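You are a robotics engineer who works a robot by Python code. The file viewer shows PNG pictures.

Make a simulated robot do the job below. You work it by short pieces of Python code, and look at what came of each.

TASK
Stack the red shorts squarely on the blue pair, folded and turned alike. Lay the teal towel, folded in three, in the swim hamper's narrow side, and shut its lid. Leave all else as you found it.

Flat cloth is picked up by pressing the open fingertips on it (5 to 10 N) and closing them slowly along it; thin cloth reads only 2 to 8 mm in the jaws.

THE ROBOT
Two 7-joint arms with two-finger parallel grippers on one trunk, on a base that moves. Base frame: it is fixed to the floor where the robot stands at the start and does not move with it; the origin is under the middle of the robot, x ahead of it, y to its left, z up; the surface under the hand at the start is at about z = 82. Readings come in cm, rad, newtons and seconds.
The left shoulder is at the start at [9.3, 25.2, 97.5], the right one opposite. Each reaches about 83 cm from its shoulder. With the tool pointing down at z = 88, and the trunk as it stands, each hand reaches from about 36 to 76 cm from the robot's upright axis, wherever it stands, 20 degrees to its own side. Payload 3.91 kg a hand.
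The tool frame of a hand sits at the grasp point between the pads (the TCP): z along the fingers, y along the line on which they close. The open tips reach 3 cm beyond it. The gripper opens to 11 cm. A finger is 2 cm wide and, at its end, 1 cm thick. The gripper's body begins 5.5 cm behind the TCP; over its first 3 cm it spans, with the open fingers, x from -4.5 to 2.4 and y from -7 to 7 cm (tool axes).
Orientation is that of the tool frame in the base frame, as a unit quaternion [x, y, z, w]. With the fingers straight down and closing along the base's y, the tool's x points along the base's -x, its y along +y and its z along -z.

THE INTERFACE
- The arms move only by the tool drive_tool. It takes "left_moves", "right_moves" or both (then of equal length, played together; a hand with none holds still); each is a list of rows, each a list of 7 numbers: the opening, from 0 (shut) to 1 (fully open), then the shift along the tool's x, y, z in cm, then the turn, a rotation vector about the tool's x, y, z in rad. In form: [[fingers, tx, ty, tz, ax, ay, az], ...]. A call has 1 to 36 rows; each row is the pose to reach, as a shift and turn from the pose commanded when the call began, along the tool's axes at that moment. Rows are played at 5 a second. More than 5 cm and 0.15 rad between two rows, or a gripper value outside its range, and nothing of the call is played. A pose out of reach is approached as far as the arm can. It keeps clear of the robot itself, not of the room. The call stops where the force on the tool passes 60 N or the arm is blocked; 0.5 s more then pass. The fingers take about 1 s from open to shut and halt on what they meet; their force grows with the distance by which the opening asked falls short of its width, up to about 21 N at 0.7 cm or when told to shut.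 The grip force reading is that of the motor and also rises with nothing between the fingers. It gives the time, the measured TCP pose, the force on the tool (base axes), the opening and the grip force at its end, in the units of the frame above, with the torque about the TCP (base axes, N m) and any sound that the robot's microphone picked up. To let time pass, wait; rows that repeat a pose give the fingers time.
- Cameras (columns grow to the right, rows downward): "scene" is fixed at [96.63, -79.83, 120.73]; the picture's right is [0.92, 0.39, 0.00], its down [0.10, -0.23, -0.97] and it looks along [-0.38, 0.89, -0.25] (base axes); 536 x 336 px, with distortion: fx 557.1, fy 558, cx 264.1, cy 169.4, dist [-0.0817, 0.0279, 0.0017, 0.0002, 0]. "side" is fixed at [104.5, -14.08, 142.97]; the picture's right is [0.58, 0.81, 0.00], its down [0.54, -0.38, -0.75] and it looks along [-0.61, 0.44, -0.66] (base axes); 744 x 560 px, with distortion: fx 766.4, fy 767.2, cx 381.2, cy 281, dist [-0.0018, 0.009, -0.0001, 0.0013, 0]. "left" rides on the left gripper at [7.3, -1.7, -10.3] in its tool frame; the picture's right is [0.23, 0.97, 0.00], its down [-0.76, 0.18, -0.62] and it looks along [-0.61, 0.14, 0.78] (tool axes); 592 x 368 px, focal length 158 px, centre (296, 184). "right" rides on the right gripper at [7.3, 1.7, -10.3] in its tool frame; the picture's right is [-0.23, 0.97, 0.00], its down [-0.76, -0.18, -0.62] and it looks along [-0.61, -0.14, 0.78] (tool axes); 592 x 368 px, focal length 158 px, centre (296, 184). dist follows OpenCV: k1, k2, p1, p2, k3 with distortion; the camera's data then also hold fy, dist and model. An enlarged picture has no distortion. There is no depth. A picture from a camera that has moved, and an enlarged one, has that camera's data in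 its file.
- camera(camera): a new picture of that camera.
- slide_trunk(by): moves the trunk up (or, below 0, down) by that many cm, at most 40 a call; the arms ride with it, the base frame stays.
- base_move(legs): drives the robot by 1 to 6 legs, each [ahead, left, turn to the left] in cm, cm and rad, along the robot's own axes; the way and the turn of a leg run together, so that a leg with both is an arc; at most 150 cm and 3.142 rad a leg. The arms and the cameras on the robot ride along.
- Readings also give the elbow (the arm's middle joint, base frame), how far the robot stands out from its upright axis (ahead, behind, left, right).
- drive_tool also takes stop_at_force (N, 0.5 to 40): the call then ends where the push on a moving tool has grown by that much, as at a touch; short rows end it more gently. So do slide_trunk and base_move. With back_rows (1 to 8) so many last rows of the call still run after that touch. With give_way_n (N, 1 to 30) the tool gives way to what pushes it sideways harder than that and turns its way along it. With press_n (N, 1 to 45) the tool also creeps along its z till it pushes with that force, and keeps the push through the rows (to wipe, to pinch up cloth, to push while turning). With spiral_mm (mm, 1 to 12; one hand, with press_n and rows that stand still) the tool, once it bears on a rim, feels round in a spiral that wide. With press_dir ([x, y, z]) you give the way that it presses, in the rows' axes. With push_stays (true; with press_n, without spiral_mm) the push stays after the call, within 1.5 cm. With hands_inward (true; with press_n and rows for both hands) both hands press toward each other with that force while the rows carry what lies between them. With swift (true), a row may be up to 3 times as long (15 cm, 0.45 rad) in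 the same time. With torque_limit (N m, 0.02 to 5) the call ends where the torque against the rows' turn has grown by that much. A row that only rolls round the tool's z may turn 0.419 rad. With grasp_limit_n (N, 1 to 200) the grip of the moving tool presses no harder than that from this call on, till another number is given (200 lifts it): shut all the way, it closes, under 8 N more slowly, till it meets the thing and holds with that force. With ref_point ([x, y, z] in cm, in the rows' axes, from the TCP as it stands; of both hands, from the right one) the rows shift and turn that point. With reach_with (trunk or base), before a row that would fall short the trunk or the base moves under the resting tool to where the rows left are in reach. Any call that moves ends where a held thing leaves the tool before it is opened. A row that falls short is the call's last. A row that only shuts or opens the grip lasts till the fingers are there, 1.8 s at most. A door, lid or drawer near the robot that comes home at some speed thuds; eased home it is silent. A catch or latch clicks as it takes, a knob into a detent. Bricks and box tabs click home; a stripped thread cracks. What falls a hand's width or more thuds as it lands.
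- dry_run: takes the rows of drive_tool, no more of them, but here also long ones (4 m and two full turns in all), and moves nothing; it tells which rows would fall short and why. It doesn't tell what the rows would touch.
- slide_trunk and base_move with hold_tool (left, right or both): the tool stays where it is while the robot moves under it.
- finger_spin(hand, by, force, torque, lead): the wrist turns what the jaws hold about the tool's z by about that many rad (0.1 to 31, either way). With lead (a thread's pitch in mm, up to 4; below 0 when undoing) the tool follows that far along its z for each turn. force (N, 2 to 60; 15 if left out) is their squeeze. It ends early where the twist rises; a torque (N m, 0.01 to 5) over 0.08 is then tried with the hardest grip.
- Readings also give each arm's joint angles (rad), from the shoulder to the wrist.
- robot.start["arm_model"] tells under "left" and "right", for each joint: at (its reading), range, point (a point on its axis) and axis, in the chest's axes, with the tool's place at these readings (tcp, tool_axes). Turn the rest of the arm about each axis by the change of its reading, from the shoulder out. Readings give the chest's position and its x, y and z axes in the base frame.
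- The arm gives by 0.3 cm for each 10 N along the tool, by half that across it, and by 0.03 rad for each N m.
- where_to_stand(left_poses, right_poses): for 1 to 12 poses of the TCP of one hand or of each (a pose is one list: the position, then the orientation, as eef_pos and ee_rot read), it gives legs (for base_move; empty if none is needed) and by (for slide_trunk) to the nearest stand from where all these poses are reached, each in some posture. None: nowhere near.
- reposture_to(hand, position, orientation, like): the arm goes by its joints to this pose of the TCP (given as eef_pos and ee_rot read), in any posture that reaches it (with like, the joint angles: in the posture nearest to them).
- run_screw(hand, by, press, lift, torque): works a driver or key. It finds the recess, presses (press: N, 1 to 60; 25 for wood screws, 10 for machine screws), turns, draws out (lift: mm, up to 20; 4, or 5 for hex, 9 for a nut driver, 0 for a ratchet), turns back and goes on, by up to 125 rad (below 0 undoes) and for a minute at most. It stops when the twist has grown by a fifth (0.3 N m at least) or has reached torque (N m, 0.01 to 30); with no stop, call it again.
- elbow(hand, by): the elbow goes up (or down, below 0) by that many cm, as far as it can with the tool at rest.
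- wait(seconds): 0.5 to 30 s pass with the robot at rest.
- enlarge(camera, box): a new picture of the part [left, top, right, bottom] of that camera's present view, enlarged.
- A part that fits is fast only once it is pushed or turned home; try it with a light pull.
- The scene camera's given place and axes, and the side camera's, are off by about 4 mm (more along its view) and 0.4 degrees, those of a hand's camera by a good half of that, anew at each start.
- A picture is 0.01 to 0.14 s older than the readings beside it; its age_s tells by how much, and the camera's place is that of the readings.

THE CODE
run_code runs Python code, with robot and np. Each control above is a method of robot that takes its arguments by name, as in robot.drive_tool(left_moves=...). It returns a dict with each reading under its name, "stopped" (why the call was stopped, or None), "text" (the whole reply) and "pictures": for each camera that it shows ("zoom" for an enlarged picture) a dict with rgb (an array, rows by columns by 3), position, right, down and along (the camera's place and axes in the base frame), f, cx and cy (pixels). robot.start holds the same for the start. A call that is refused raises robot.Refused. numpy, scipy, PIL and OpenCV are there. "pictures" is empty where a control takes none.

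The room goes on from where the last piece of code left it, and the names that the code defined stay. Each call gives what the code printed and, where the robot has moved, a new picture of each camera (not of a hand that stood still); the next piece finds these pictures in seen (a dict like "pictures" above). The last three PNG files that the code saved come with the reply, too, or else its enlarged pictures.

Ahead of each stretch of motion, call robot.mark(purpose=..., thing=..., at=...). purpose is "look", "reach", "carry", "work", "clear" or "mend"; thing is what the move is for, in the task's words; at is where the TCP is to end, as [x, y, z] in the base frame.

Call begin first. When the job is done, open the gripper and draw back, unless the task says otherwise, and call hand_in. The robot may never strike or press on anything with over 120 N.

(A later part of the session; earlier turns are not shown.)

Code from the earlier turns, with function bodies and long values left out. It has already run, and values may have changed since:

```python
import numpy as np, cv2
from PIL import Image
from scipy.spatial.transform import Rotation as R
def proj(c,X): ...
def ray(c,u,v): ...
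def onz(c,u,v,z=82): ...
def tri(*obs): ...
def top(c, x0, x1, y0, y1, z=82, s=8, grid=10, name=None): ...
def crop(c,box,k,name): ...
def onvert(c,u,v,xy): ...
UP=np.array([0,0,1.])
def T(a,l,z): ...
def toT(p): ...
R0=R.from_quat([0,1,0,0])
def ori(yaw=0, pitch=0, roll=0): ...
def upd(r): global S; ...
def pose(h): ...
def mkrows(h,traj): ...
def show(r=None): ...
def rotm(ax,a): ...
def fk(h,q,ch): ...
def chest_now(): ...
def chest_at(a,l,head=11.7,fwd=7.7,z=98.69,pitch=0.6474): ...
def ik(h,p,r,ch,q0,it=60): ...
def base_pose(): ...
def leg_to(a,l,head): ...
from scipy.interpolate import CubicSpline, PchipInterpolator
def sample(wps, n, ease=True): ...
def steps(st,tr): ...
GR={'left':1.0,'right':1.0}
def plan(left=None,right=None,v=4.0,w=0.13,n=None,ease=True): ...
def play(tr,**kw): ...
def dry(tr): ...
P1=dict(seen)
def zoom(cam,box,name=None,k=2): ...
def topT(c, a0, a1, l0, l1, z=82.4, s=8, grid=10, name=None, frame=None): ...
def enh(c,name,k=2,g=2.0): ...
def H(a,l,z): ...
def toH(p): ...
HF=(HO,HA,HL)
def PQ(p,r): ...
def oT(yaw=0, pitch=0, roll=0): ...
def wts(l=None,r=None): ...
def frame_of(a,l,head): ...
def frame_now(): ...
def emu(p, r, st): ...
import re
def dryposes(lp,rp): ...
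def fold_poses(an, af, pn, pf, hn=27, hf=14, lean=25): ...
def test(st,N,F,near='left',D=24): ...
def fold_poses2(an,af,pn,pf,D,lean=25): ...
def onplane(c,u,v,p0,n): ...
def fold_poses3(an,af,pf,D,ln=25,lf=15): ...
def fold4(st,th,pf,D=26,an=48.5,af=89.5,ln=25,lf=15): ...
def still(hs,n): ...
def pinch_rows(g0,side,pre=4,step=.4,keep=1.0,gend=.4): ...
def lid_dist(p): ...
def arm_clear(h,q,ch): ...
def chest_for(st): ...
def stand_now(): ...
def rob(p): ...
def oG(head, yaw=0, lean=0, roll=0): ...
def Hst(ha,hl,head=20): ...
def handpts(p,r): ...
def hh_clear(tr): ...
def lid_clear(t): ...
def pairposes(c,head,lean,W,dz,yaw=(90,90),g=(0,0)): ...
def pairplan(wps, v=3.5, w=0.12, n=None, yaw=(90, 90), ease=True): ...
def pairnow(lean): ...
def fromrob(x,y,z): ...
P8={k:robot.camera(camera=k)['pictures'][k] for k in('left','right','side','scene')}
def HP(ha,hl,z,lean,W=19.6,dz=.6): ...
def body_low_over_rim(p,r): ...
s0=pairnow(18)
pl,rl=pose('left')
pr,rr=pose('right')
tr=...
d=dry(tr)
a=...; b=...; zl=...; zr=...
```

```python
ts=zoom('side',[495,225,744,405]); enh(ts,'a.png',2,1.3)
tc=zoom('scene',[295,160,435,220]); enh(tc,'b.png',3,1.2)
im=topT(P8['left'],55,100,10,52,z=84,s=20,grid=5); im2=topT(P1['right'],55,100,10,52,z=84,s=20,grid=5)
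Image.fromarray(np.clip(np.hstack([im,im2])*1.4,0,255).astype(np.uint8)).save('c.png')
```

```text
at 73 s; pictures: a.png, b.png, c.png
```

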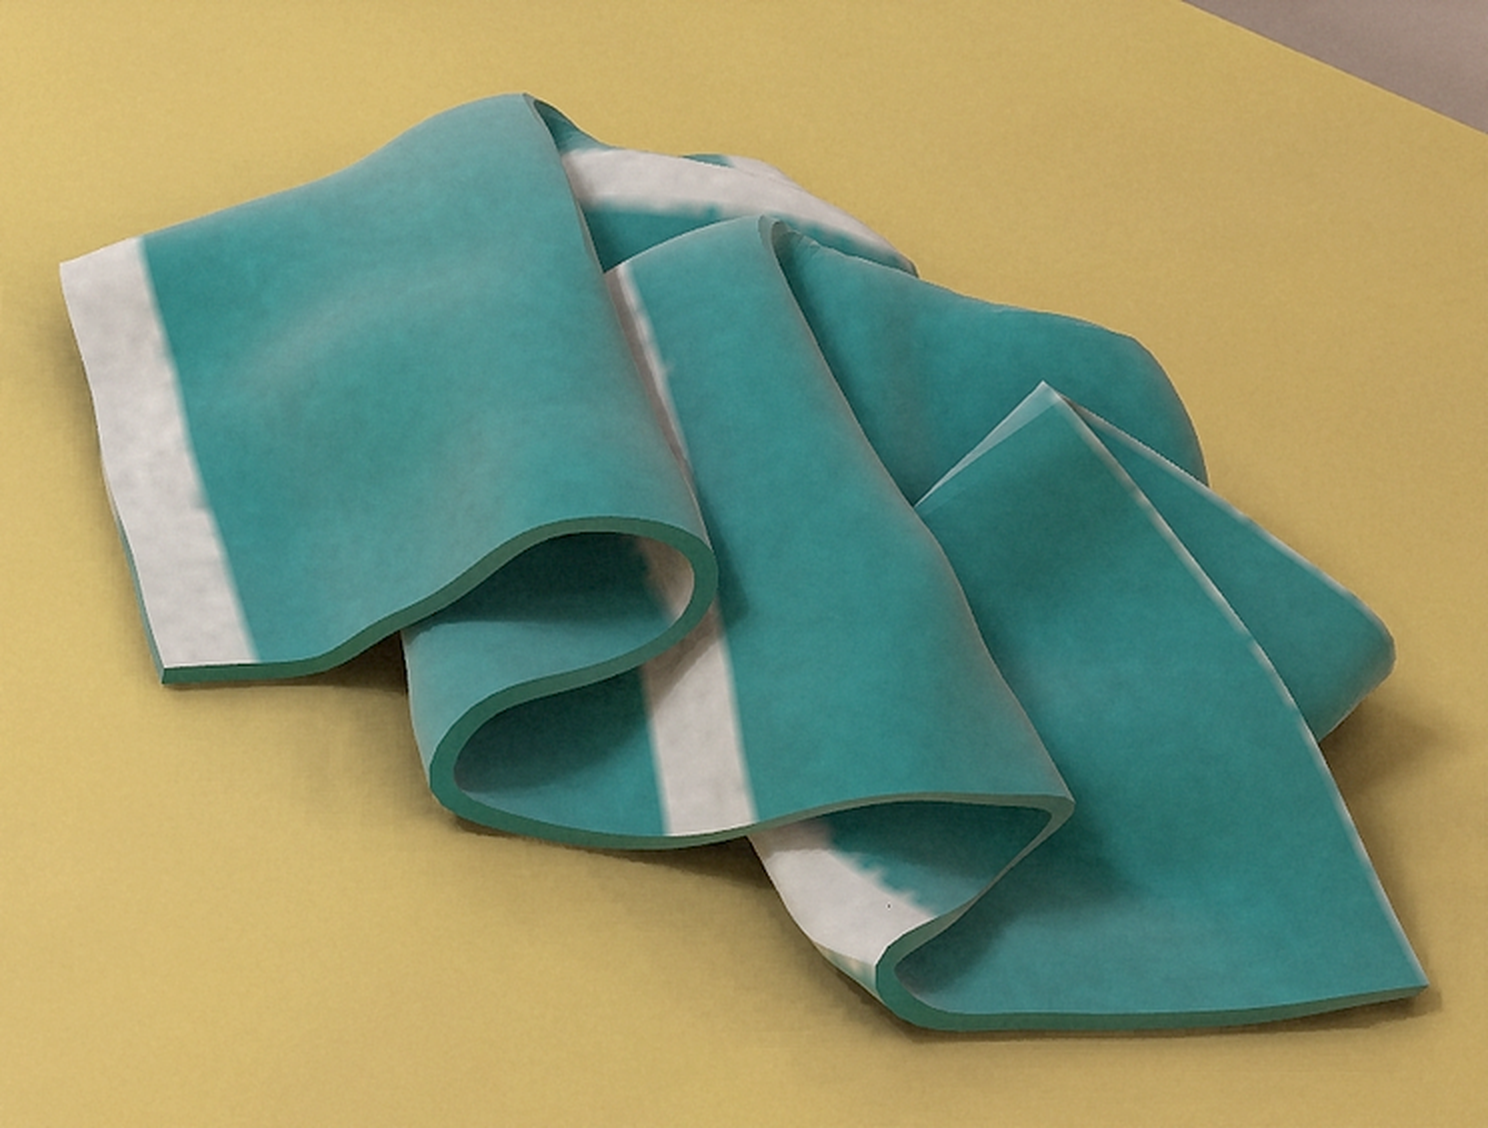

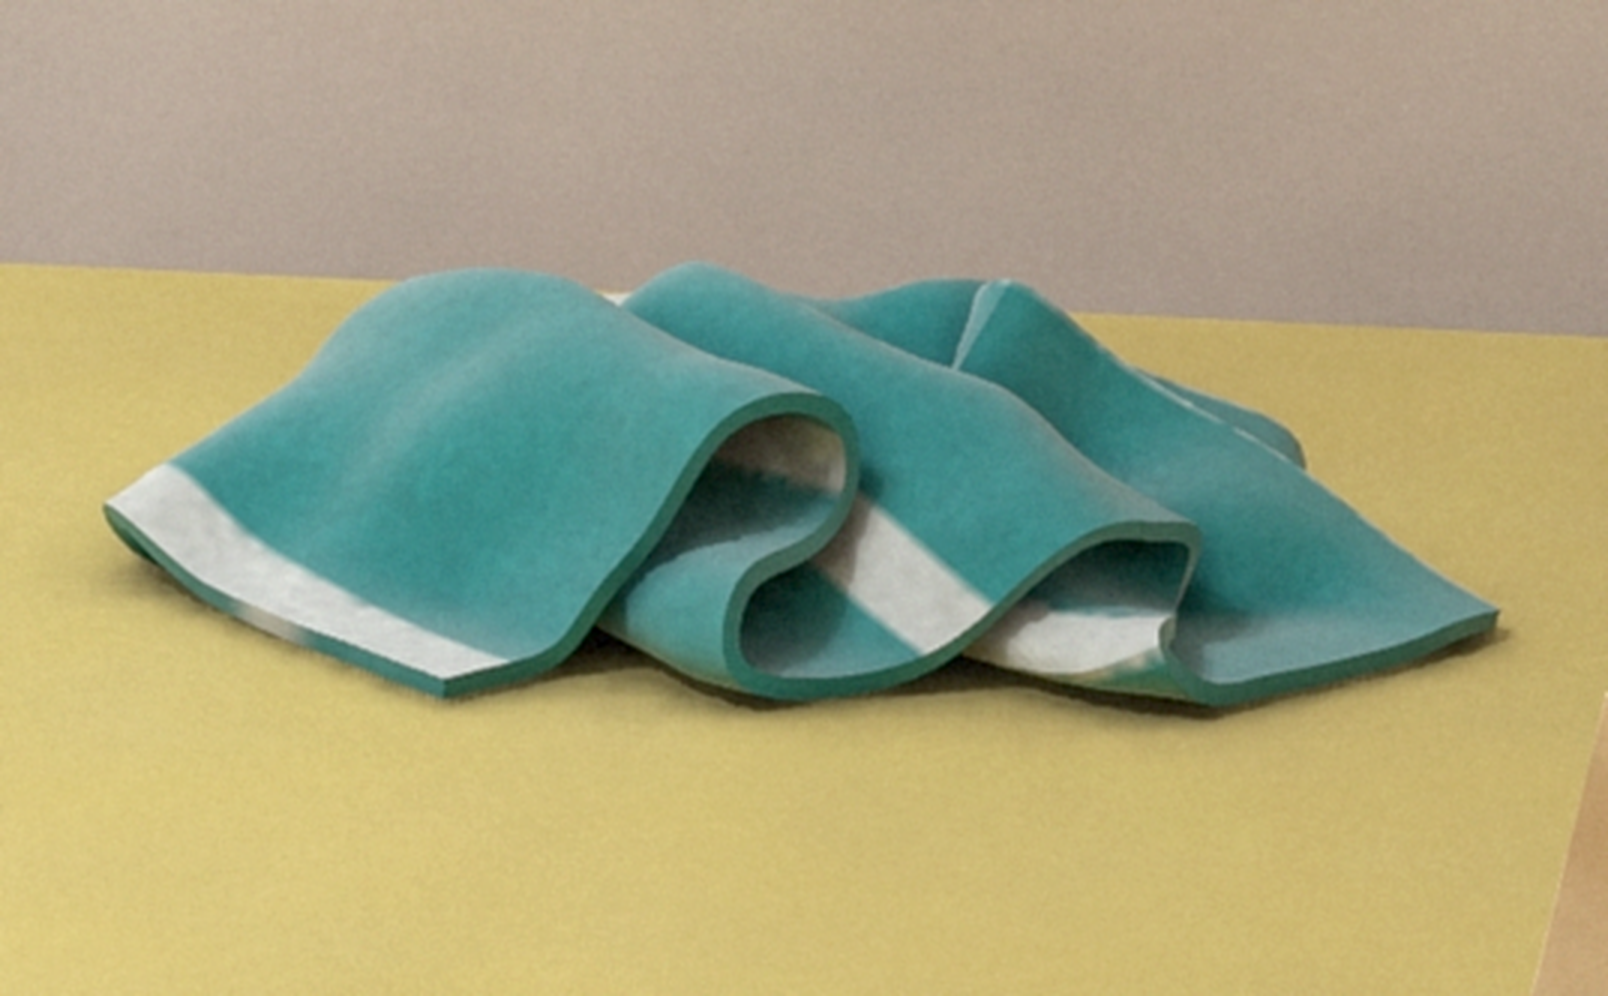

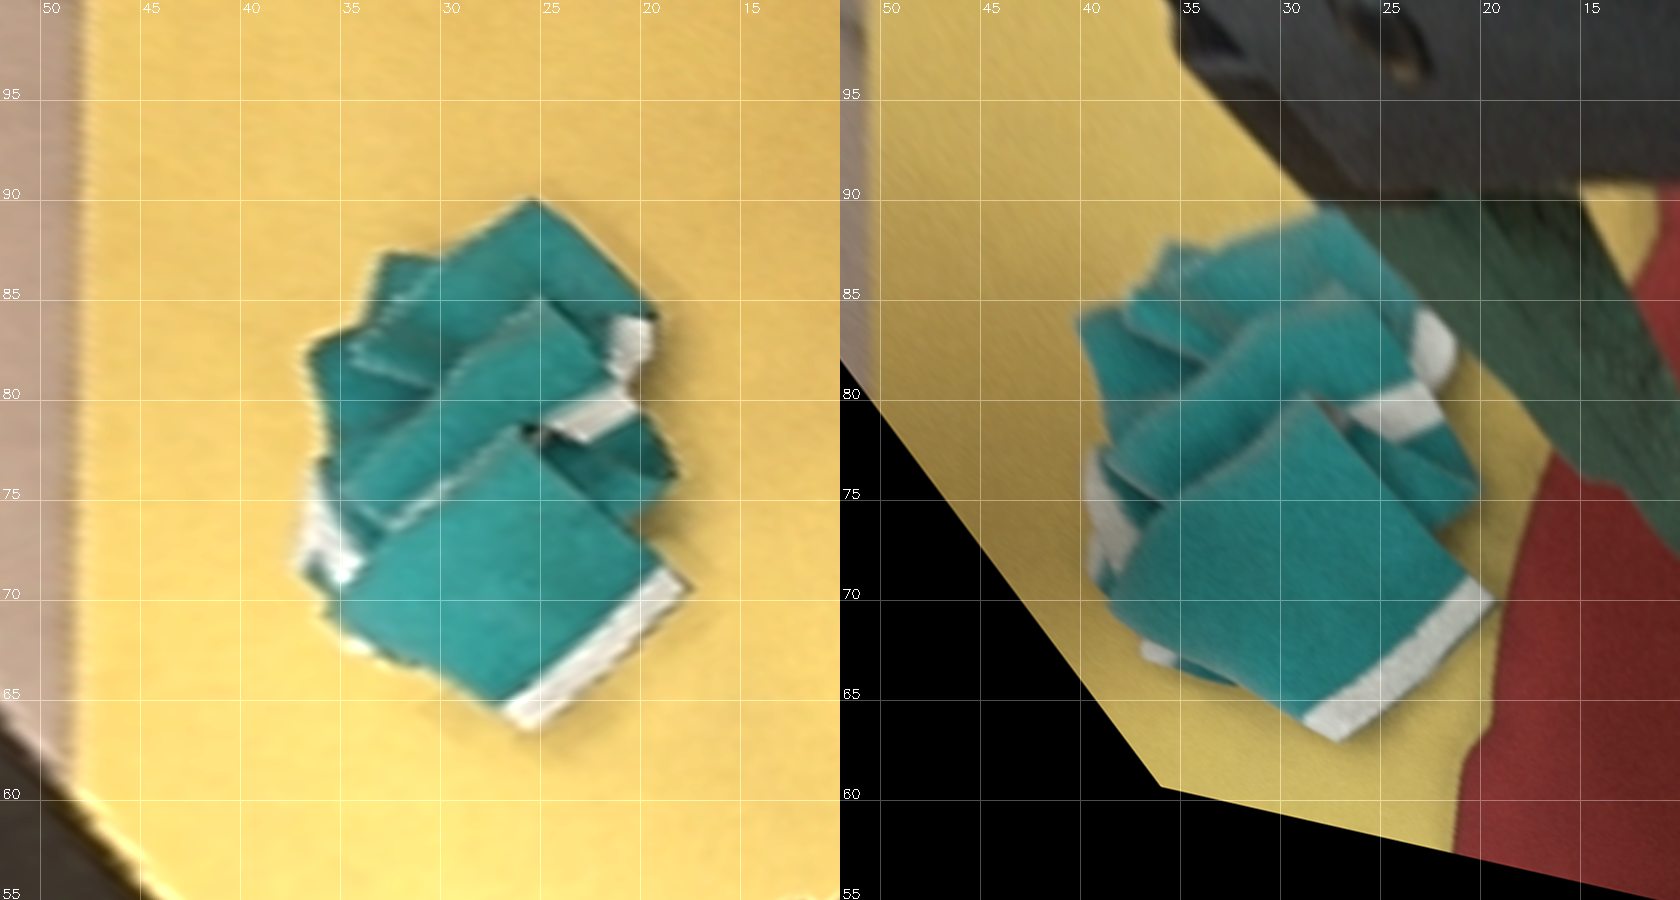

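```python
def st2v(a,b): X,e=tri((ts,a[0]/2,a[1]/2),(tc,b[0]/3,b[1]/3)); return toT(X),e
for nm,a,b in [('A',(163,668),(443,681)),('Astripe',(258,660),(515,660)),('Afold',(61,263),(106,505)),('Afold stripe',(142,237),(175,465)),('B',(1428,985),(1498,610)),('Bridge',(1043,382),(1003,282)),('stripe2a',(668,835),(922,655)),('stripe2b',(757,822),(990,608)),('kink',(1073,798),(1197,527))]:
    print(nm,*st2v(a,b))
pa=np.array([(163,676),(258,670),(320,665),(390,625),(450,590),(510,545),(570,525),(640,524),(690,540),(707,575),(695,615),(650,648),(580,672),(510,690),(465,720),(442,770),(455,805),(520,828),(600,840),(668,843),(757,830),(830,808),(900,799),(1000,800),(1063,803),(1040,840),(990,888),(935,930),(895,950),(885,975),(900,1005),(940,1022),(1050,1020),(1200,1015),(1300,1005),(1428,991)])/2
pb=np.array([(443,688),(515,670),(555,655),(600,595),(650,530),(700,450),(745,412),(800,402),(840,425),(852,465),(835,520),(800,555),(760,575),(737,605),(731,650),(745,680),(800,690),(870,683),(922,664),(990,615),(1050,560),(1110,531),(1160,528),(1193,533),(1188,575),(1178,610),(1166,630),(1175,665),(1205,692),(1260,685),(1350,660),(1430,637),(1498,620)])/3
def dens(p,n=300):
    s=np.r_[0,np.cumsum(np.linalg.norm(np.diff(p,axis=0),axis=1))]; return PchipInterpolator(s,p)(np.linspace(0,s[-1],n))
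ra=[ray(ts,*p) for p in dens(pa,160)]; rb=[ray(tc,*p) for p in dens(pb,160)]
Da=np.array([x[1] for x in ra]);Db=np.array([x[1] for x in rb]);oa,ob=ra[0][0],rb[0][0]
N=np.cross(Da[:,None],Db[None]);N/=np.linalg.norm(N,axis=2)[...,None];E=(N@(ob-oa));E=np.abs(E-(E[0,0]+E[-1,-1])/2)+.03
Cc=np.full(E.shape,np.inf);Cc[0,0]=0;bk={}
for i in range(160):
    for j in range(160):
        for di,dj,w in((1,1,2),(2,1,3.3),(1,2,3.3),(3,1,5),(1,3,5)):
            if i>=di and j>=dj and Cc[i-di,j-dj]+w*E[i,j]<Cc[i,j]: Cc[i,j]=Cc[i-di,j-dj]+w*E[i,j];bk[i,j]=(i-di,j-dj)
k=(159,159);path=[k]
while k in bk: k=bk[k];path.append(k)
X=np.array([toT(tri((ts,*dens(pa,160)[i]),(tc,*dens(pb,160)[j]))[0]) for i,j in path[::-1]])
Xs=X[::4]; Xs=np.vstack([Xs,X[-1]]); print(np.linalg.norm(np.diff(Xs,axis=0),axis=1).sum()); print(Xs.round(1).tolist())
```

```text
A [70.55 19.26 82.8 ] [0.23, 0.23]
Astripe [71.82 20.48 82.94] [0.26, 0.26]
Afold [63.1  26.21 83.92] [0.27, 0.27]
Afold stripe [64.33 27.17 84.62] [0.35, 0.35]
B [90.85 27.7  82.82] [0.19, 0.19]
Bridge [80.78 30.7  88.42] [0.37, 0.37]
stripe2a [79.6  21.63 83.12] [0.2, 0.2]
stripe2b [80.85 22.14 83.98] [0.19, 0.19]
kink [84.83 25.53 84.84] [0.18, 0.18]
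46.02757452932998
[[70.6, 19.2, 82.7], [71.4, 20.1, 82.6], [72.2, 20.9, 82.7], [73.0, 21.4, 83.2], [73.7, 21.7, 84.4], [74.3, 22.3, 85.2], [75.0, 22.3, 86.6], [75.8, 22.7, 87.4], [76.6, 23.3, 87.5], [77.4, 24.1, 87.3], [78.0, 24.4, 86.3], [77.9, 24.1, 85.2], [77.1, 23.4, 84.4], [76.3, 22.1, 84.3], [76.0, 19.7, 83.9], [76.6, 19.9, 82.9], [77.5, 20.5, 82.6], [78.4, 21.1, 82.6], [79.3, 21.5, 82.8], [80.2, 21.8, 83.4], [81.2, 21.8, 84.3], [81.9, 22.2, 85.0], [82.7, 22.8, 85.4], [83.6, 23.8, 85.2], [84.6, 25.1, 84.9], [84.7, 25.0, 84.2], [84.4, 23.3, 83.7], [84.2, 20.7, 83.7], [84.8, 21.1, 82.9], [85.9, 22.0, 82.8], [86.8, 23.0, 82.7], [87.6, 23.6, 82.9], [88.5, 24.6, 82.9], [89.4, 25.6, 82.9], [90.4, 27.1, 82.7], [90.9, 27.8, 82.6]]
at 73 s; pictures: none, as the robot has not moved
```

```python
def oY(yaw,pitch=0,roll=0):
    # yaw from the table's a; pitch about the closing axis; roll about the yawed forward axis
    return R.from_euler('z',11.7+yaw,degrees=True)*R.from_euler('x',roll,degrees=True)*R.from_euler('y',-pitch,degrees=True)*R0
def short(t): return re.findall(r'(left|right) hand would fall short: row ([\d, ]+)\(row \d+: ([^;]*); short by ([\d.]+)',t) or t
for st in [(26,3,0),(24,3,0),(26,6,-5),(27,0,5)]:
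  for pr_ in (15,28):
    E=lambda p,r: emu(p,r,st)
    lp=[E(T(75,24,102),oY(60)),E(T(88.3,26.9,94),oY(48)),E(T(88.3,26.9,85),oY(48)),E(T(76,27,104),oY(68)),E(T(62,24,119),oG(0,90,-10)),E(T(62,24,110),oG(0,90,-15)),E(T(86,24,87),oG(0,90,-10))]
    rp=[E(T(65,2,102),oY(60)),E(T(71.2,21.7,94),oY(45,pr_)),E(T(71.2,21.7,85.3),oY(45,pr_)),E(T(66,3,104),oY(68,pr_)),E(T(62,-18,119),oG(0,90,-10)*R.from_euler('y',pr_,degrees=True).inv()),E(T(62,-18,110),oG(0,90,-15)*R.from_euler('y',pr_,degrees=True).inv()),E(T(86,-18,87),oG(0,90,-10)*R.from_euler('y',pr_,degrees=True).inv())]
    print(st,pr_,short(dryposes(lp,rp)),round(float(np.linalg.norm(handpts(*lp[2])[:,None]-handpts(*rp[2])[None],axis=2).min()),1))
print((oY(90,20).inv()*(oG(0,90,0)*R.from_euler('y',20,degrees=True).inv())).magnitude())
```

```text
(26, 3, 0) 15 every row is in reach 10.8
(26, 3, 0) 28 every row is in reach 11.9
(24, 3, 0) 15 every row is in reach 10.8
(24, 3, 0) 28 every row is in reach 11.9
(26, 6, -5) 15 every row is in reach 10.8
(26, 6, -5) 28 every row is in reach 11.9
(27, 0, 5) 15 every row is in reach 10.8
(27, 0, 5) 28 every row is in reach 11.9
2.3553942230655315e-16
at 73 s; pictures: scene, side
```

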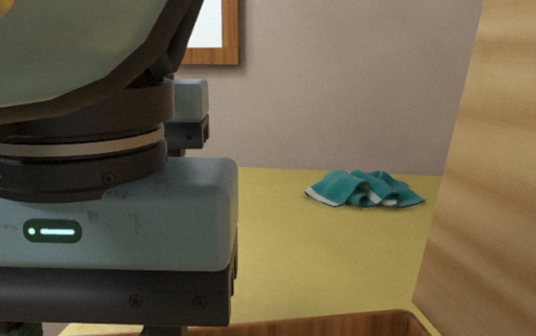

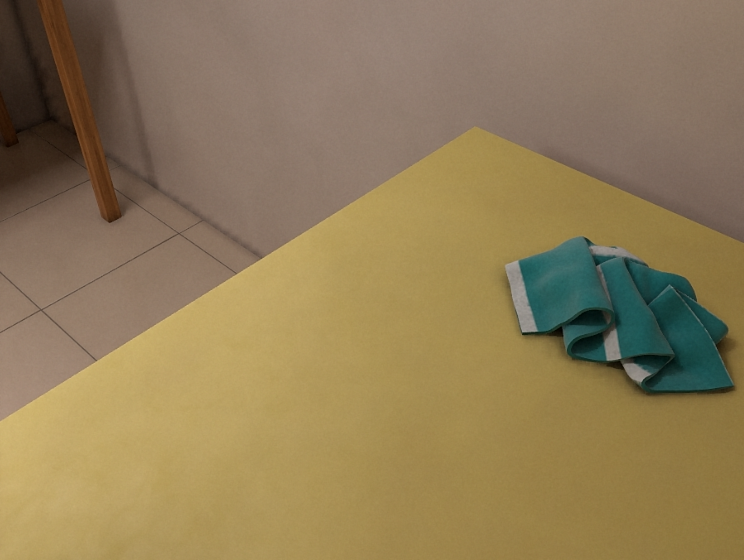

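```python
for st in [(24,3,0),(22,3,0),(24,0,0)]:
  for an,af in((60,85),(63,88)):
    E=lambda p,r: emu(p,r,st)
    def fl(a,pf,sg,c=3): return [E(T(a,c+sg*21.7,92),oT(0,pf)),E(T(a,c+sg*21.7,85.3),oT(0,pf)),E(T(a,c+sg*7.5,97),oT(0,pf,sg*10)),E(T(a,c-sg*6,87),oT(0,pf,sg*25)),E(T(a,c-sg*6,96),oT(0,pf,sg*10))]
    print(st,an,'fold L: near=left',short(dryposes(fl(an,0,1),fl(af,20,1))))
    print(st,an,'fold R: near=right',short(dryposes(fl(af,20,-1),fl(an,0,-1))))
    print(st,an,'fold R: near=left',short(dryposes(fl(an,0,-1),fl(af,20,-1))))
```

```text
(24, 3, 0) 60 fold L: near=left [('right', '1, 2, 3 ', "the arm would meet the robot's body", '9.4')]
(24, 3, 0) 60 fold R: near=right [('left', '1, 2, 3 ', "the arm would meet the robot's body", '10.4')]
(24, 3, 0) 60 fold R: near=left [('left', '1, 2 ', "the arm would meet the robot's body", '4.0'), ('right', '4 ', "the arm would meet the robot's body", '3.0')]
(24, 3, 0) 63 fold L: near=left [('right', '1, 2, 3 ', "the arm would meet the robot's body", '10.9')]
(24, 3, 0) 63 fold R: near=right [('left', '1, 2, 3 ', "the arm would meet the robot's body", '12.2')]
(24, 3, 0) 63 fold R: near=left [('left', '1, 2 ', "the arm would meet the robot's body", '4.1'), ('right', '4, 5 ', "the arm would meet the robot's body", '5.1')]
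(22, 3, 0) 60 fold L: near=left [('right', '1, 2, 3 ', "the arm would meet the robot's body", '10.4')]
(22, 3, 0) 60 fold R: near=right [('left', '1, 2, 3 ', "the arm would meet the robot's body", '11.6')]
(22, 3, 0) 60 fold R: near=left [('left', '1, 2 ', "the arm would meet the robot's body", '4.0'), ('right', '4, 5 ', "the arm would meet the robot's body", '4.2')]
(22, 3, 0) 63 fold L: near=left [('right', '1, 2, 3 ', "the arm would meet the robot's body", '12.2')]
(22, 3, 0) 63 fold R: near=right [('left', '1, 2, 3 ', "the arm would meet the robot's body", '13.4')]
(22, 3, 0) 63 fold R: near=left [('left', '1, 2 ', "the arm would meet the robot's body", '4.3'), ('right', '4, 5 ', "the arm would meet the robot's body", '7.0')]
(24, 0, 0) 60 fold L: near=left [('right', '1, 2, 3 ', "the arm would meet the robot's body", '12.1')]
(24, 0, 0) 60 fold R: near=right [('left', '1, 2, 3 ', "the arm would meet the robot's body", '7.3')]
(24, 0, 0) 60 fold R: near=left [('right', '4, 5 ', "the arm would meet the robot's body", '5.5')]
(24, 0, 0) 63 fold L: near=left [('right', '1, 2, 3 ', "the arm would meet the robot's body", '13.7')]
(24, 0, 0) 63 fold R: near=right [('left', '1, 2, 3 ', "the arm would meet the robot's body", '9.2')]
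(24, 0, 0) 63 fold R: near=left [('right', '4, 5 ', "the arm would meet the robot's body", '7.6')]
at 73 s; pictures: scene, side
```

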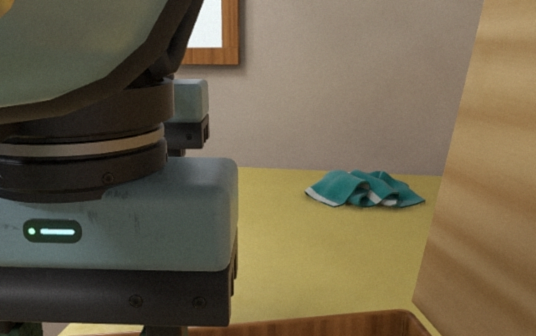

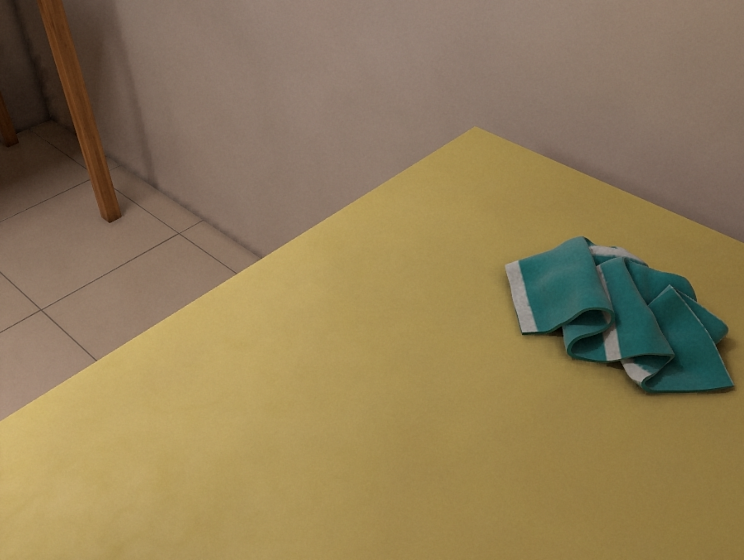

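```python
def foldtest(st,sg,pf=15,ca=70,cl=0,hd=0,verbose=False):
    c=T(ca,cl,0); rz=R.from_euler('z',11.7+hd,degrees=True)
    def fl(d,p): return [emu(c+rz.apply([d,w,z]),oY(hd,p,ro),st) for w,z,ro in[(sg*21.7,92,0),(sg*21.7,85,0),(sg*7.5,97,sg*10),(-sg*6,87,sg*25),(-sg*6,96,sg*10)]]
    t=dryposes(fl(12.8,pf),fl(-12.8,0))
    return 'ok' if t.startswith('every') else ' '.join(f'{a[0]}{b.replace(" ","")}:{d}' for a,b,c_,d in short(t))
for hd in(-20,-32):
  for a_ in (21,26):
    print(hd,a_,'L',{l_:foldtest((a_,l_,hd),1) for l_ in (10,18,26,34)})
    print(hd,a_,'R',{l_:foldtest((a_,l_,hd),-1) for l_ in (2,10,18,26)})
```

```text
-20 21 L {10: 'r1,2,3:8.0', 18: 'l4,5:6.4', 26: 'l4,5:13.4', 34: 'l3,4,5:4.7'}
-20 21 R {2: 'r4,5:6.3', 10: 'l1,2,3:6.6', 18: 'l1,2,3:14.4', 26: 'l1,2,3,4:22.2'}
-20 26 L {10: 'r1,2:5.7', 18: 'l4,5:3.8', 26: 'l4,5:10.8', 34: 'l3,4,5:1.5'}
-20 26 R {2: 'r4,5:5.3', 10: 'l1,2:3.8', 18: 'l1,2,3:12.4', 26: 'l1,2,3:20.3'}
-32 21 L {10: 'r1,2,3:13.2', 18: 'l4:0.6 r1,2,3:5.5', 26: 'l4,5:7.1', 34: 'l4,5:14.0'}
-32 21 R {2: 'r4,5:12.6', 10: 'l2:2.3 r4,5:5.3', 18: 'l1,2,3:7.1', 26: 'l1,2,3:14.7'}
-32 26 L {10: 'r1,2,3:11.8', 18: 'r1,2:3.7', 26: 'l4,5:4.4', 34: 'l4,5:11.2'}
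-32 26 R {2: 'r4,5:11.6', 10: 'r4,5:4.2', 18: 'l1,2,3:4.3', 26: 'l1,2,3:12.5'}
at 73 s; pictures: scene, side
```

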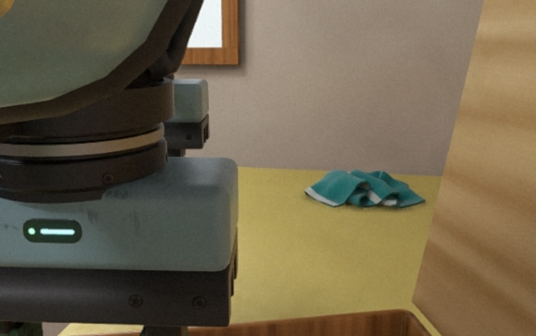

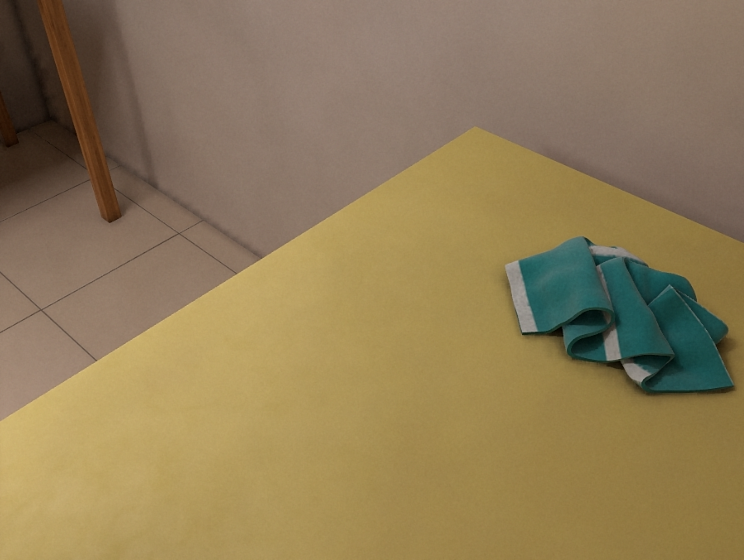

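```python
def stand_for(pT,cx,cy,head):
    h=np.radians(head); return (pT[0]-cx*np.cos(h)+cy*np.sin(h),pT[1]-cx*np.sin(h)-cy*np.cos(h),head)
for rel in(-45,-60,-75):
  for sg in (1,-1):
    out={}
    for cx in (46,51):
      for cy in (-3,2):
        out[cx,cy]=foldtest(stand_for((70,sg*7.5),cx,cy,rel),sg,pf=10)
    print(rel,'L' if sg>0 else 'R',out)
```

```text
-45 L {(46, -3): 'l4,5:8.4', (46, 2): 'l4,5:6.2', (51, -3): 'l4,5:12.2', (51, 2): 'l4,5:10.3'}
-45 R {(46, -3): 'l1,2:2.0', (46, 2): 'ok', (51, -3): 'l1,2,3:6.6', (51, 2): 'l1,2:4.1'}
-60 L {(46, -3): 'l4,5:6.6', (46, 2): 'l4,5:4.9', (51, -3): 'l4,5:10.5', (51, 2): 'l4,5:8.9'}
-60 R {(46, -3): 'l2:2.8', (46, 2): 'ok', (51, -3): 'l1,2,3:4.5', (51, 2): 'l1,2:2.5'}
-75 L {(46, -3): 'l4,5:4.3', (46, 2): 'l4,5:3.0', (51, -3): 'l4,5:8.3 r4:0.4', (51, 2): 'l4,5:7.0 r4:1.0'}
-75 R {(46, -3): 'ok', (46, 2): 'ok', (51, -3): 'l1,2:1.8', (51, 2): 'l2:5.8'}
at 73 s; pictures: scene, side
```

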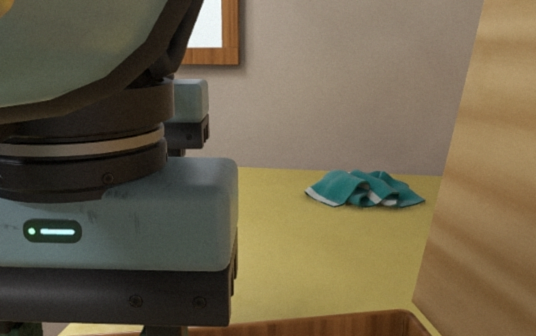

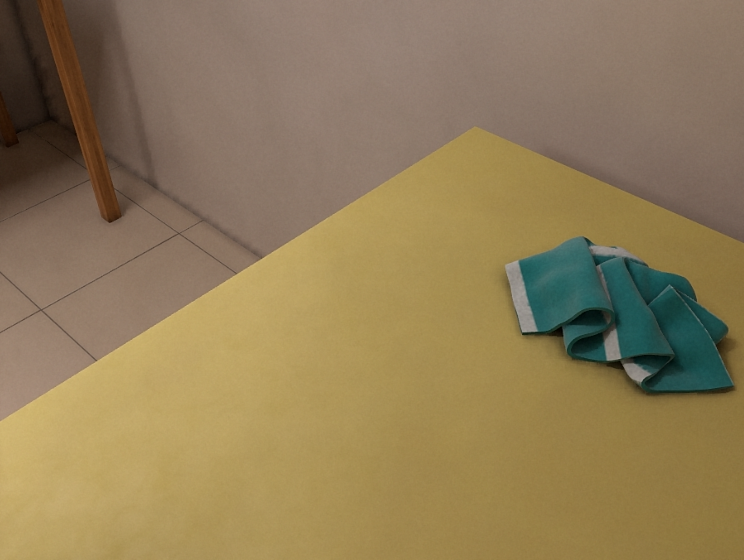

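```python
st=(25,1,-4); E=lambda p,r: emu(p,r,st)
lp=[E(T(75,24,102),oY(60)),E(T(88.3,26.9,94),oY(48)),E(T(88.3,26.9,85),oY(48)),E(T(76,22,104),oY(68)),E(T(62,13,119),oG(0,90,-10)),E(T(58,13,112),oG(0,90,-15)),E(T(84,13,87),oG(0,90,-10))]
P_=lambda r,p: r*R.from_euler('y',-p,degrees=True)
rp=[E(T(65,2,102),oY(60)),E(T(71.2,21.7,94),oY(45,22)),E(T(71.2,21.7,85.3),oY(45,22)),E(T(66,-2,104),oY(68,22)),E(T(62,-29,119),P_(oG(0,90,-10),22)),E(T(58,-29,112),P_(oG(0,90,-15),22)),E(T(84,-29,87),P_(oG(0,90,-10),22))]
d=dryposes(lp,rp); print(d)
if d.startswith('every'):
    robot.mark(purpose='reach',thing='teal towel',at=[float(x) for x in T(88.3,26.9,85.3)])
    r=upd(robot.base_move(legs=[leg_to(st[0],st[1],11.7+st[2])])); show(r); print(stand_now())
```

```text
right hand would fall short: row 2, 3 (row 2: the arm would meet the robot's body; short by 1.1 cm and 0.017 rad; another posture of the arm reaches the last pose)
at 73 s; pictures: scene, side
```

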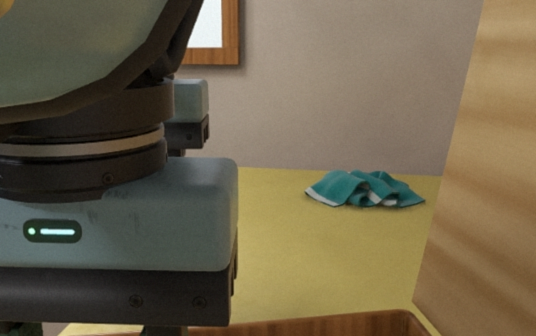

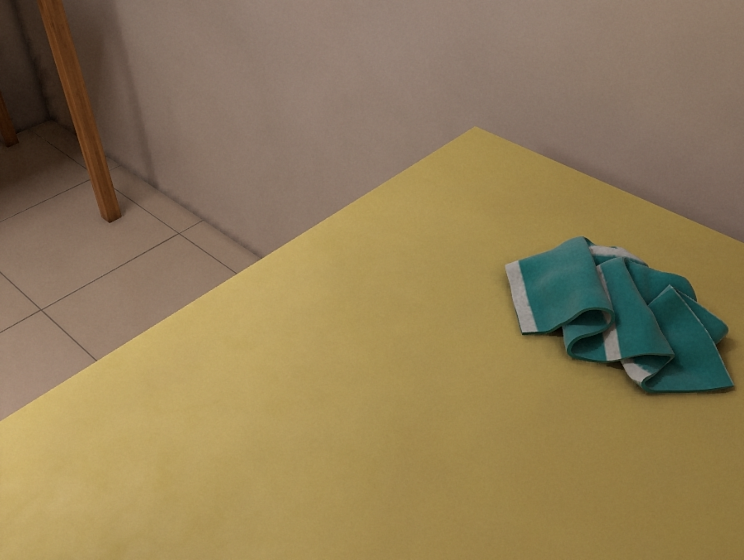

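```python
st=(25,4.5,-1); E=lambda p,r: emu(p,r,st)
lp=[E(T(75,24,102),oY(60)),E(T(88.3,26.9,94),oY(48)),E(T(88.3,26.9,85),oY(48)),E(T(76,22,104),oY(68)),E(T(62,14,119),oG(0,90,-10)),E(T(58,14,112),oG(0,90,-15)),E(T(84,14,87),oG(0,90,-10))]
rp=[E(T(65,2,102),oY(60)),E(T(71.2,21.7,94),oY(45,22)),E(T(71.2,21.7,85.3),oY(45,22)),E(T(66,-2,104),oY(68,22)),E(T(62,-28,119),P_(oG(0,90,-10),22)),E(T(58,-28,112),P_(oG(0,90,-15),22)),E(T(84,-28,87),P_(oG(0,90,-10),22))]
d=dryposes(lp,rp); print(d)
if d.startswith('every'):
    robot.mark(purpose='reach',thing='teal towel',at=[float(x) for x in T(88.3,26.9,85.3)])
    r=upd(robot.base_move(legs=[leg_to(st[0],st[1],11.7+st[2])])); show(r); print(stand_now())
```

```text
every row is in reach
t 80.9 stopped None base [23.84, 9.15, 0.195] chest [27.33, 9.89, 118.11]
  left [61.69, 26.7, 105.95] T [ 65.82  13.64 105.95] F [-0.2, 0.4, 0.1] gap 4.28 gf 0.0 q [2.208, 0.553, -1.593, 2.021, -1.342, 1.571, -0.288] elb [49.82, 55.2, 124.19]
  right [66.11, 3.58, 105.97] T [ 65.46  -9.9  105.97] F [0.1, -0.2, 0.1] gap 4.33 gf 0.0 q [2.255, 0.67, -1.648, 2.082, 1.812, -1.55, 0.005] elb [64.01, -27.31, 124.91]
(np.float64(25.2), np.float64(4.13), np.float64(-0.5273229949489462))
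at 81 s; pictures: scene, right, left, side
```

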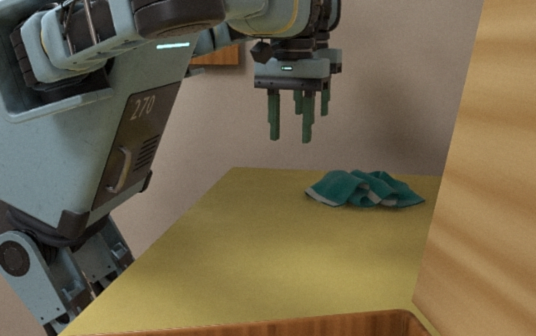

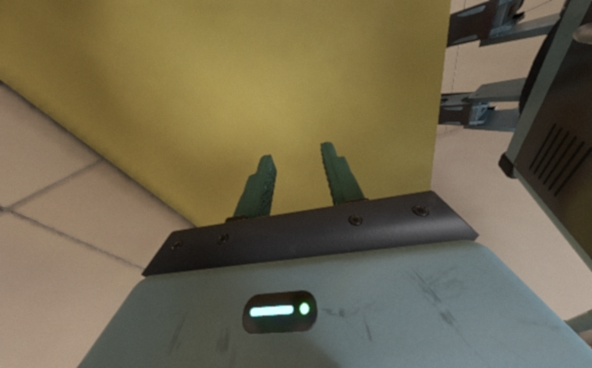

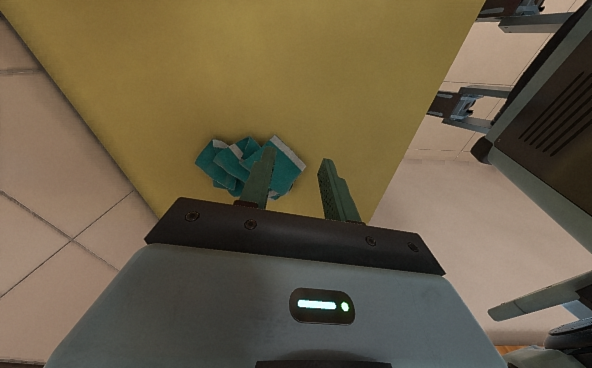

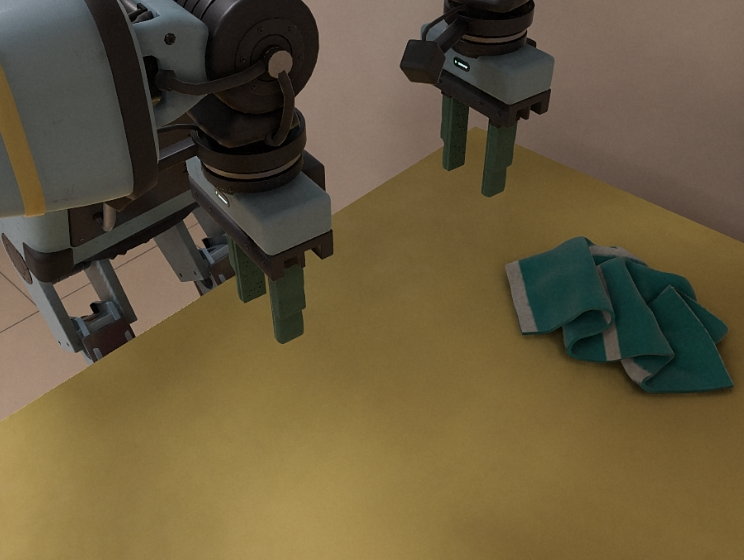

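```python
g=4.4/11
tr=plan(left=[(T(80,24,101),oY(62),g),(T(88.3,26.9,93.5),oY(48),g)],right=[(T(66,6,100),oY(62,12),g),(T(70,20.5,92.5),oY(45,22),g)])
d=dry(tr); print(len(tr['left']),d,hh_clear(tr))
if d.startswith('every') and min(hh_clear(tr))>9:
    r=play(tr)
    P11={k:robot.camera(camera=k)['pictures'][k] for k in('left','right','side','scene')}
    zl=zoom('left',[180,20,420,215]); zr=zoom('right',[200,40,440,215])
    enh(zl,'a.png',2,1.4); enh(zr,'c.png',2,1.4)
    a=topT(zl,76,96,16,36,z=82.5,s=28,grid=2); b=topT(zr,60,80,12,32,z=82.9,s=28,grid=2)
    Image.fromarray(np.clip(np.hstack([a,b])*1.5,0,255).astype(np.uint8)).save('b.png')
```

```text
11 every row is in reach [12.2, 11.9, 11.6, 11.4, 11.4, 11.4, 11.6, 11.9, 12.2, 12.5, 12.7]
t 83.7 stopped None base [23.83, 9.14, 0.195] chest [27.29, 9.8, 118.18]
  left [80.93, 44.14, 93.54] T [88.2  26.81 93.54] F [-0.3, 0.0, 0.3] gap 4.28 gf 0.2 q [1.937, 0.49, -1.67, 1.103, -1.548, 1.452, -1.682] elb [51.82, 53.7, 116.0]
  right [64.39, 34.22, 92.56] T [69.99 20.45 92.56] F [0.2, 0.0, 0.1] gap 4.33 gf 0.1 q [1.965, -0.113, -1.782, 1.503, 1.272, -1.11, 0.922] elb [64.79, -1.59, 116.6]
   err left [-0.08 -0.11  0.04] 0.003
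   err right [ 0.   -0.05  0.06] 0.005
at 84 s; pictures: scene, right, left, side, a.png, c.png, b.png
```

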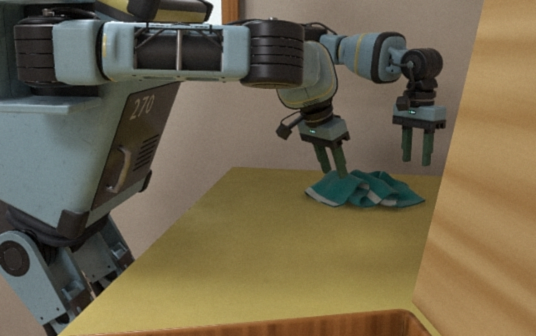

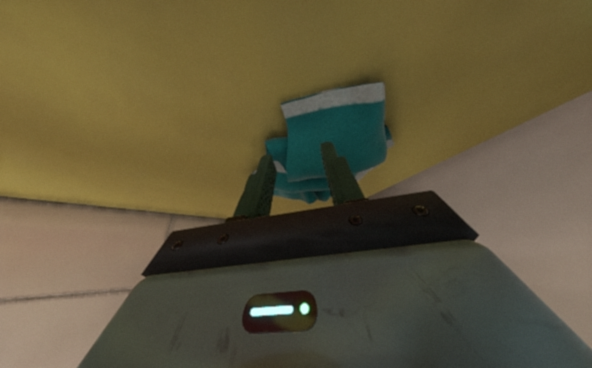

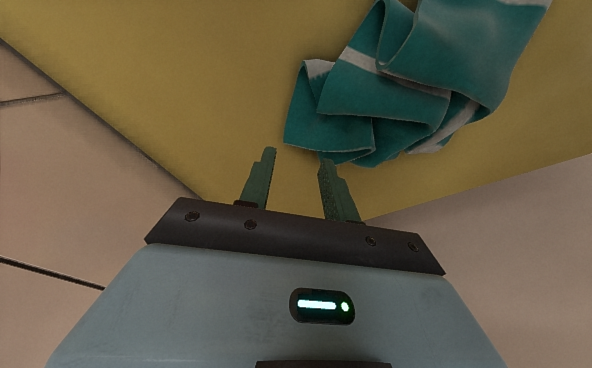

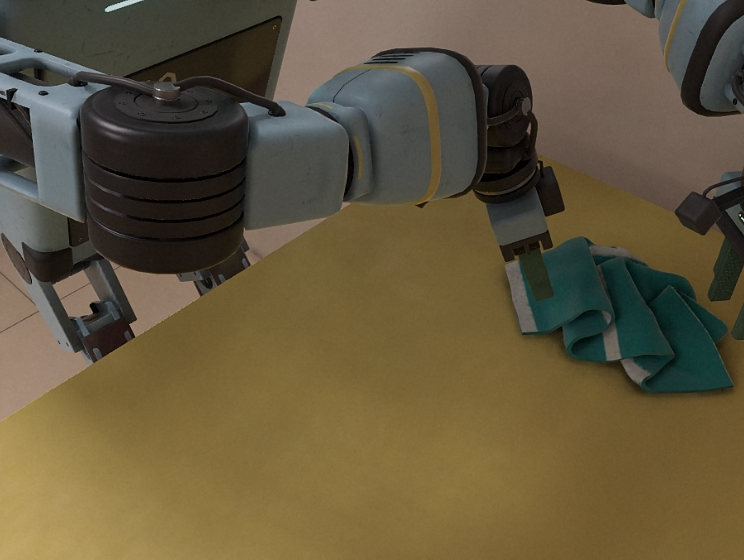

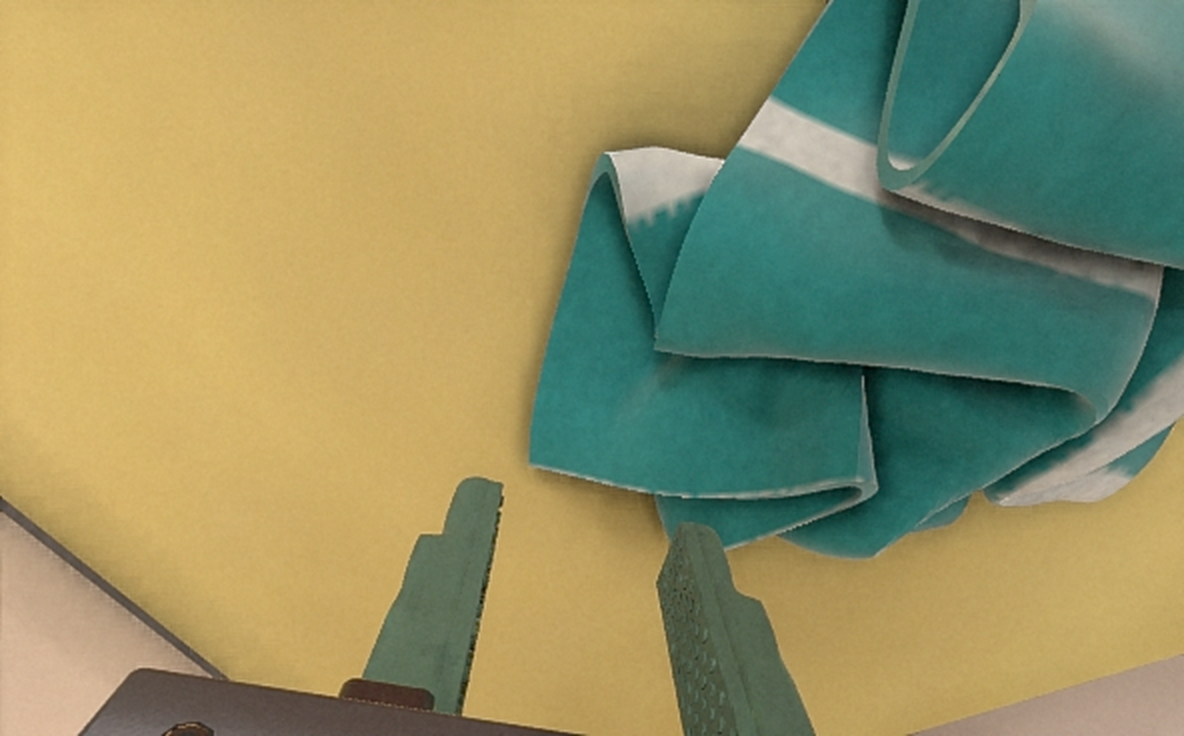

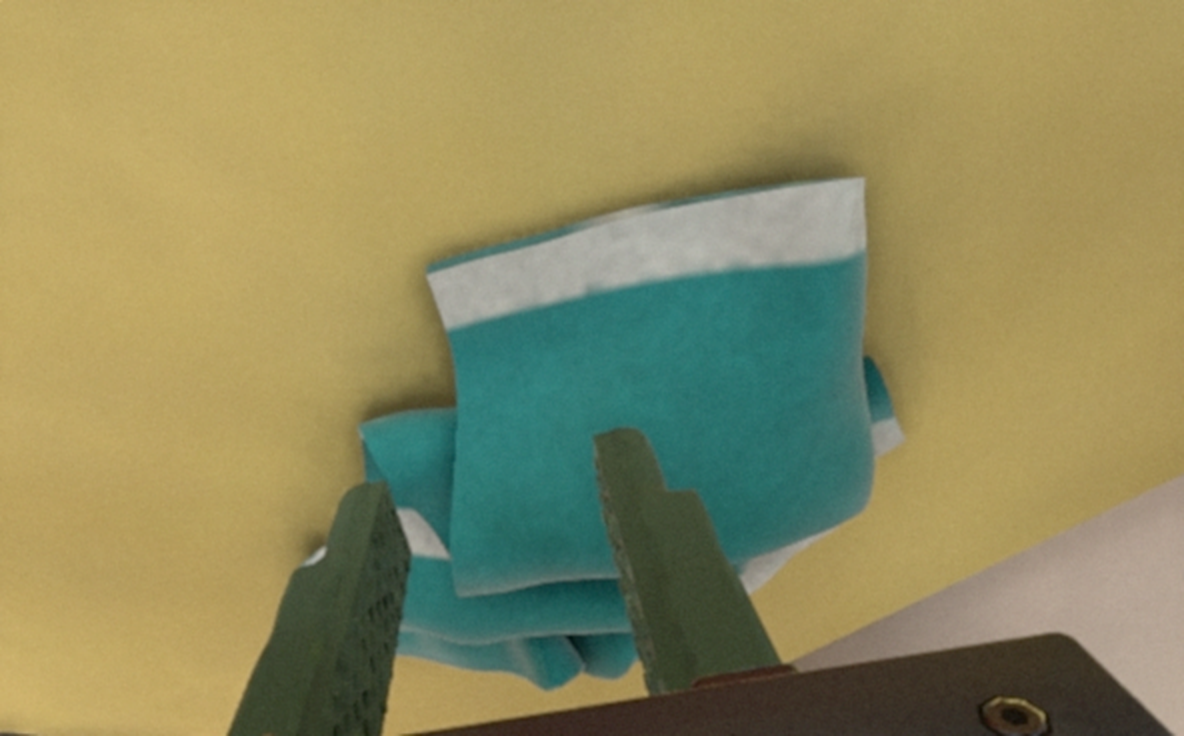

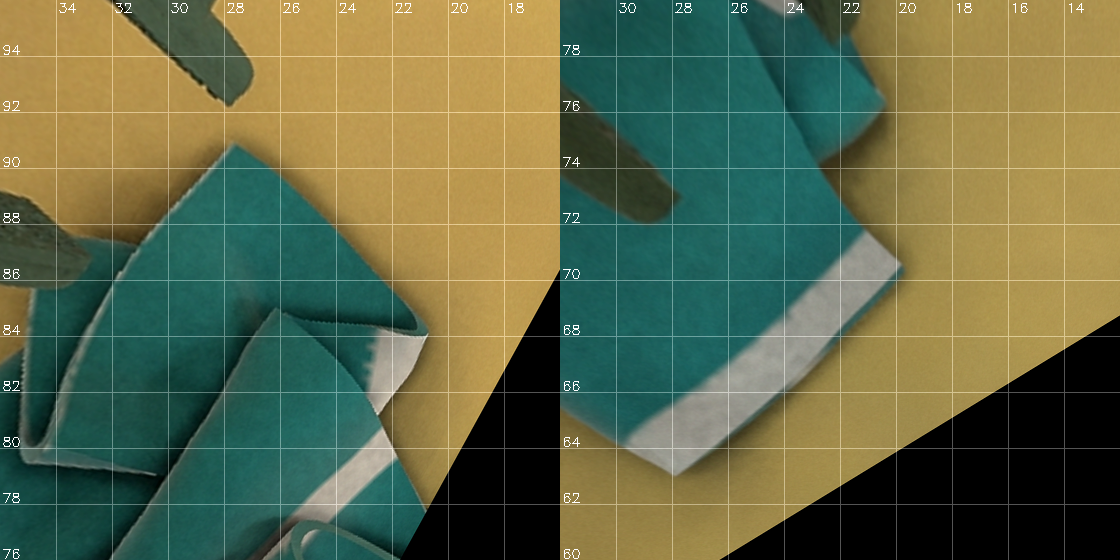

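```python
g=3.9/11
tr=plan(left=[(T(88.65,27.0,85.9),oY(47),g)],right=[(T(70.85,21.8,86.4),oY(45,22),g)],v=2.0)
d=dry(tr); print(d,hh_clear(tr))
if d.startswith('every'):
    r=play(tr)
    r=upd(robot.drive_tool(left_moves=pinch_rows(3.9,1,pre=5,gend=.7),right_moves=pinch_rows(3.9,1,pre=5,gend=.7),press_n=7)); show(r); GR['left']=GR['right']=0
    zl=zoom('left',[200,60,420,220]); enh(zl,'a.png',2,1.5); zr=zoom('right',[200,60,420,220]); enh(zr,'b.png',2,1.5)
```

```text
every row is in reach [12.5, 12.3, 12.1, 12.0, 11.9]
t 85.4 stopped None base [23.83, 9.14, 0.195] chest [27.3, 9.81, 118.18]
  left [81.36, 44.51, 85.87] T [88.7  27.09 85.87] F [-0.2, 0.1, 0.7] gap 3.98 gf 0.0 q [1.812, 0.436, -1.689, 0.977, -1.588, 1.337, -1.768] elb [52.3, 52.1, 112.1]
  right [64.91, 35.74, 86.32] T [70.81 21.83 86.32] F [0.0, -0.2, 0.1] gap 3.72 gf 0.1 q [1.841, -0.178, -1.847, 1.36, 1.18, -1.038, 0.902] elb [63.58, 0.22, 112.39]
   err left [ 0.03  0.09 -0.03] 0.005
   err right [-0.05  0.03 -0.08] 0.008
t 93.3 stopped None base [23.83, 9.14, 0.195] chest [27.19, 9.75, 118.16]
  left [80.09, 45.23, 84.84] T [87.6  28.05 84.84] F [-0.6, -0.2, 6.8] gap 0.0 gf 16.1 q [1.796, 0.485, -1.695, 1.044, -1.604, 1.312, -1.738] elb [51.38, 53.39, 111.6]
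  right [63.83, 36.86, 85.78] T [69.98 23.15 85.78] F [0.9, -0.2, 7.7] gap 0.64 gf 4.0 q [1.817, -0.213, -1.845, 1.328, 1.159, -1.038, 0.915] elb [62.89, 1.29, 111.69]
at 93 s; pictures: scene, right, left, side, a.png, b.png
```

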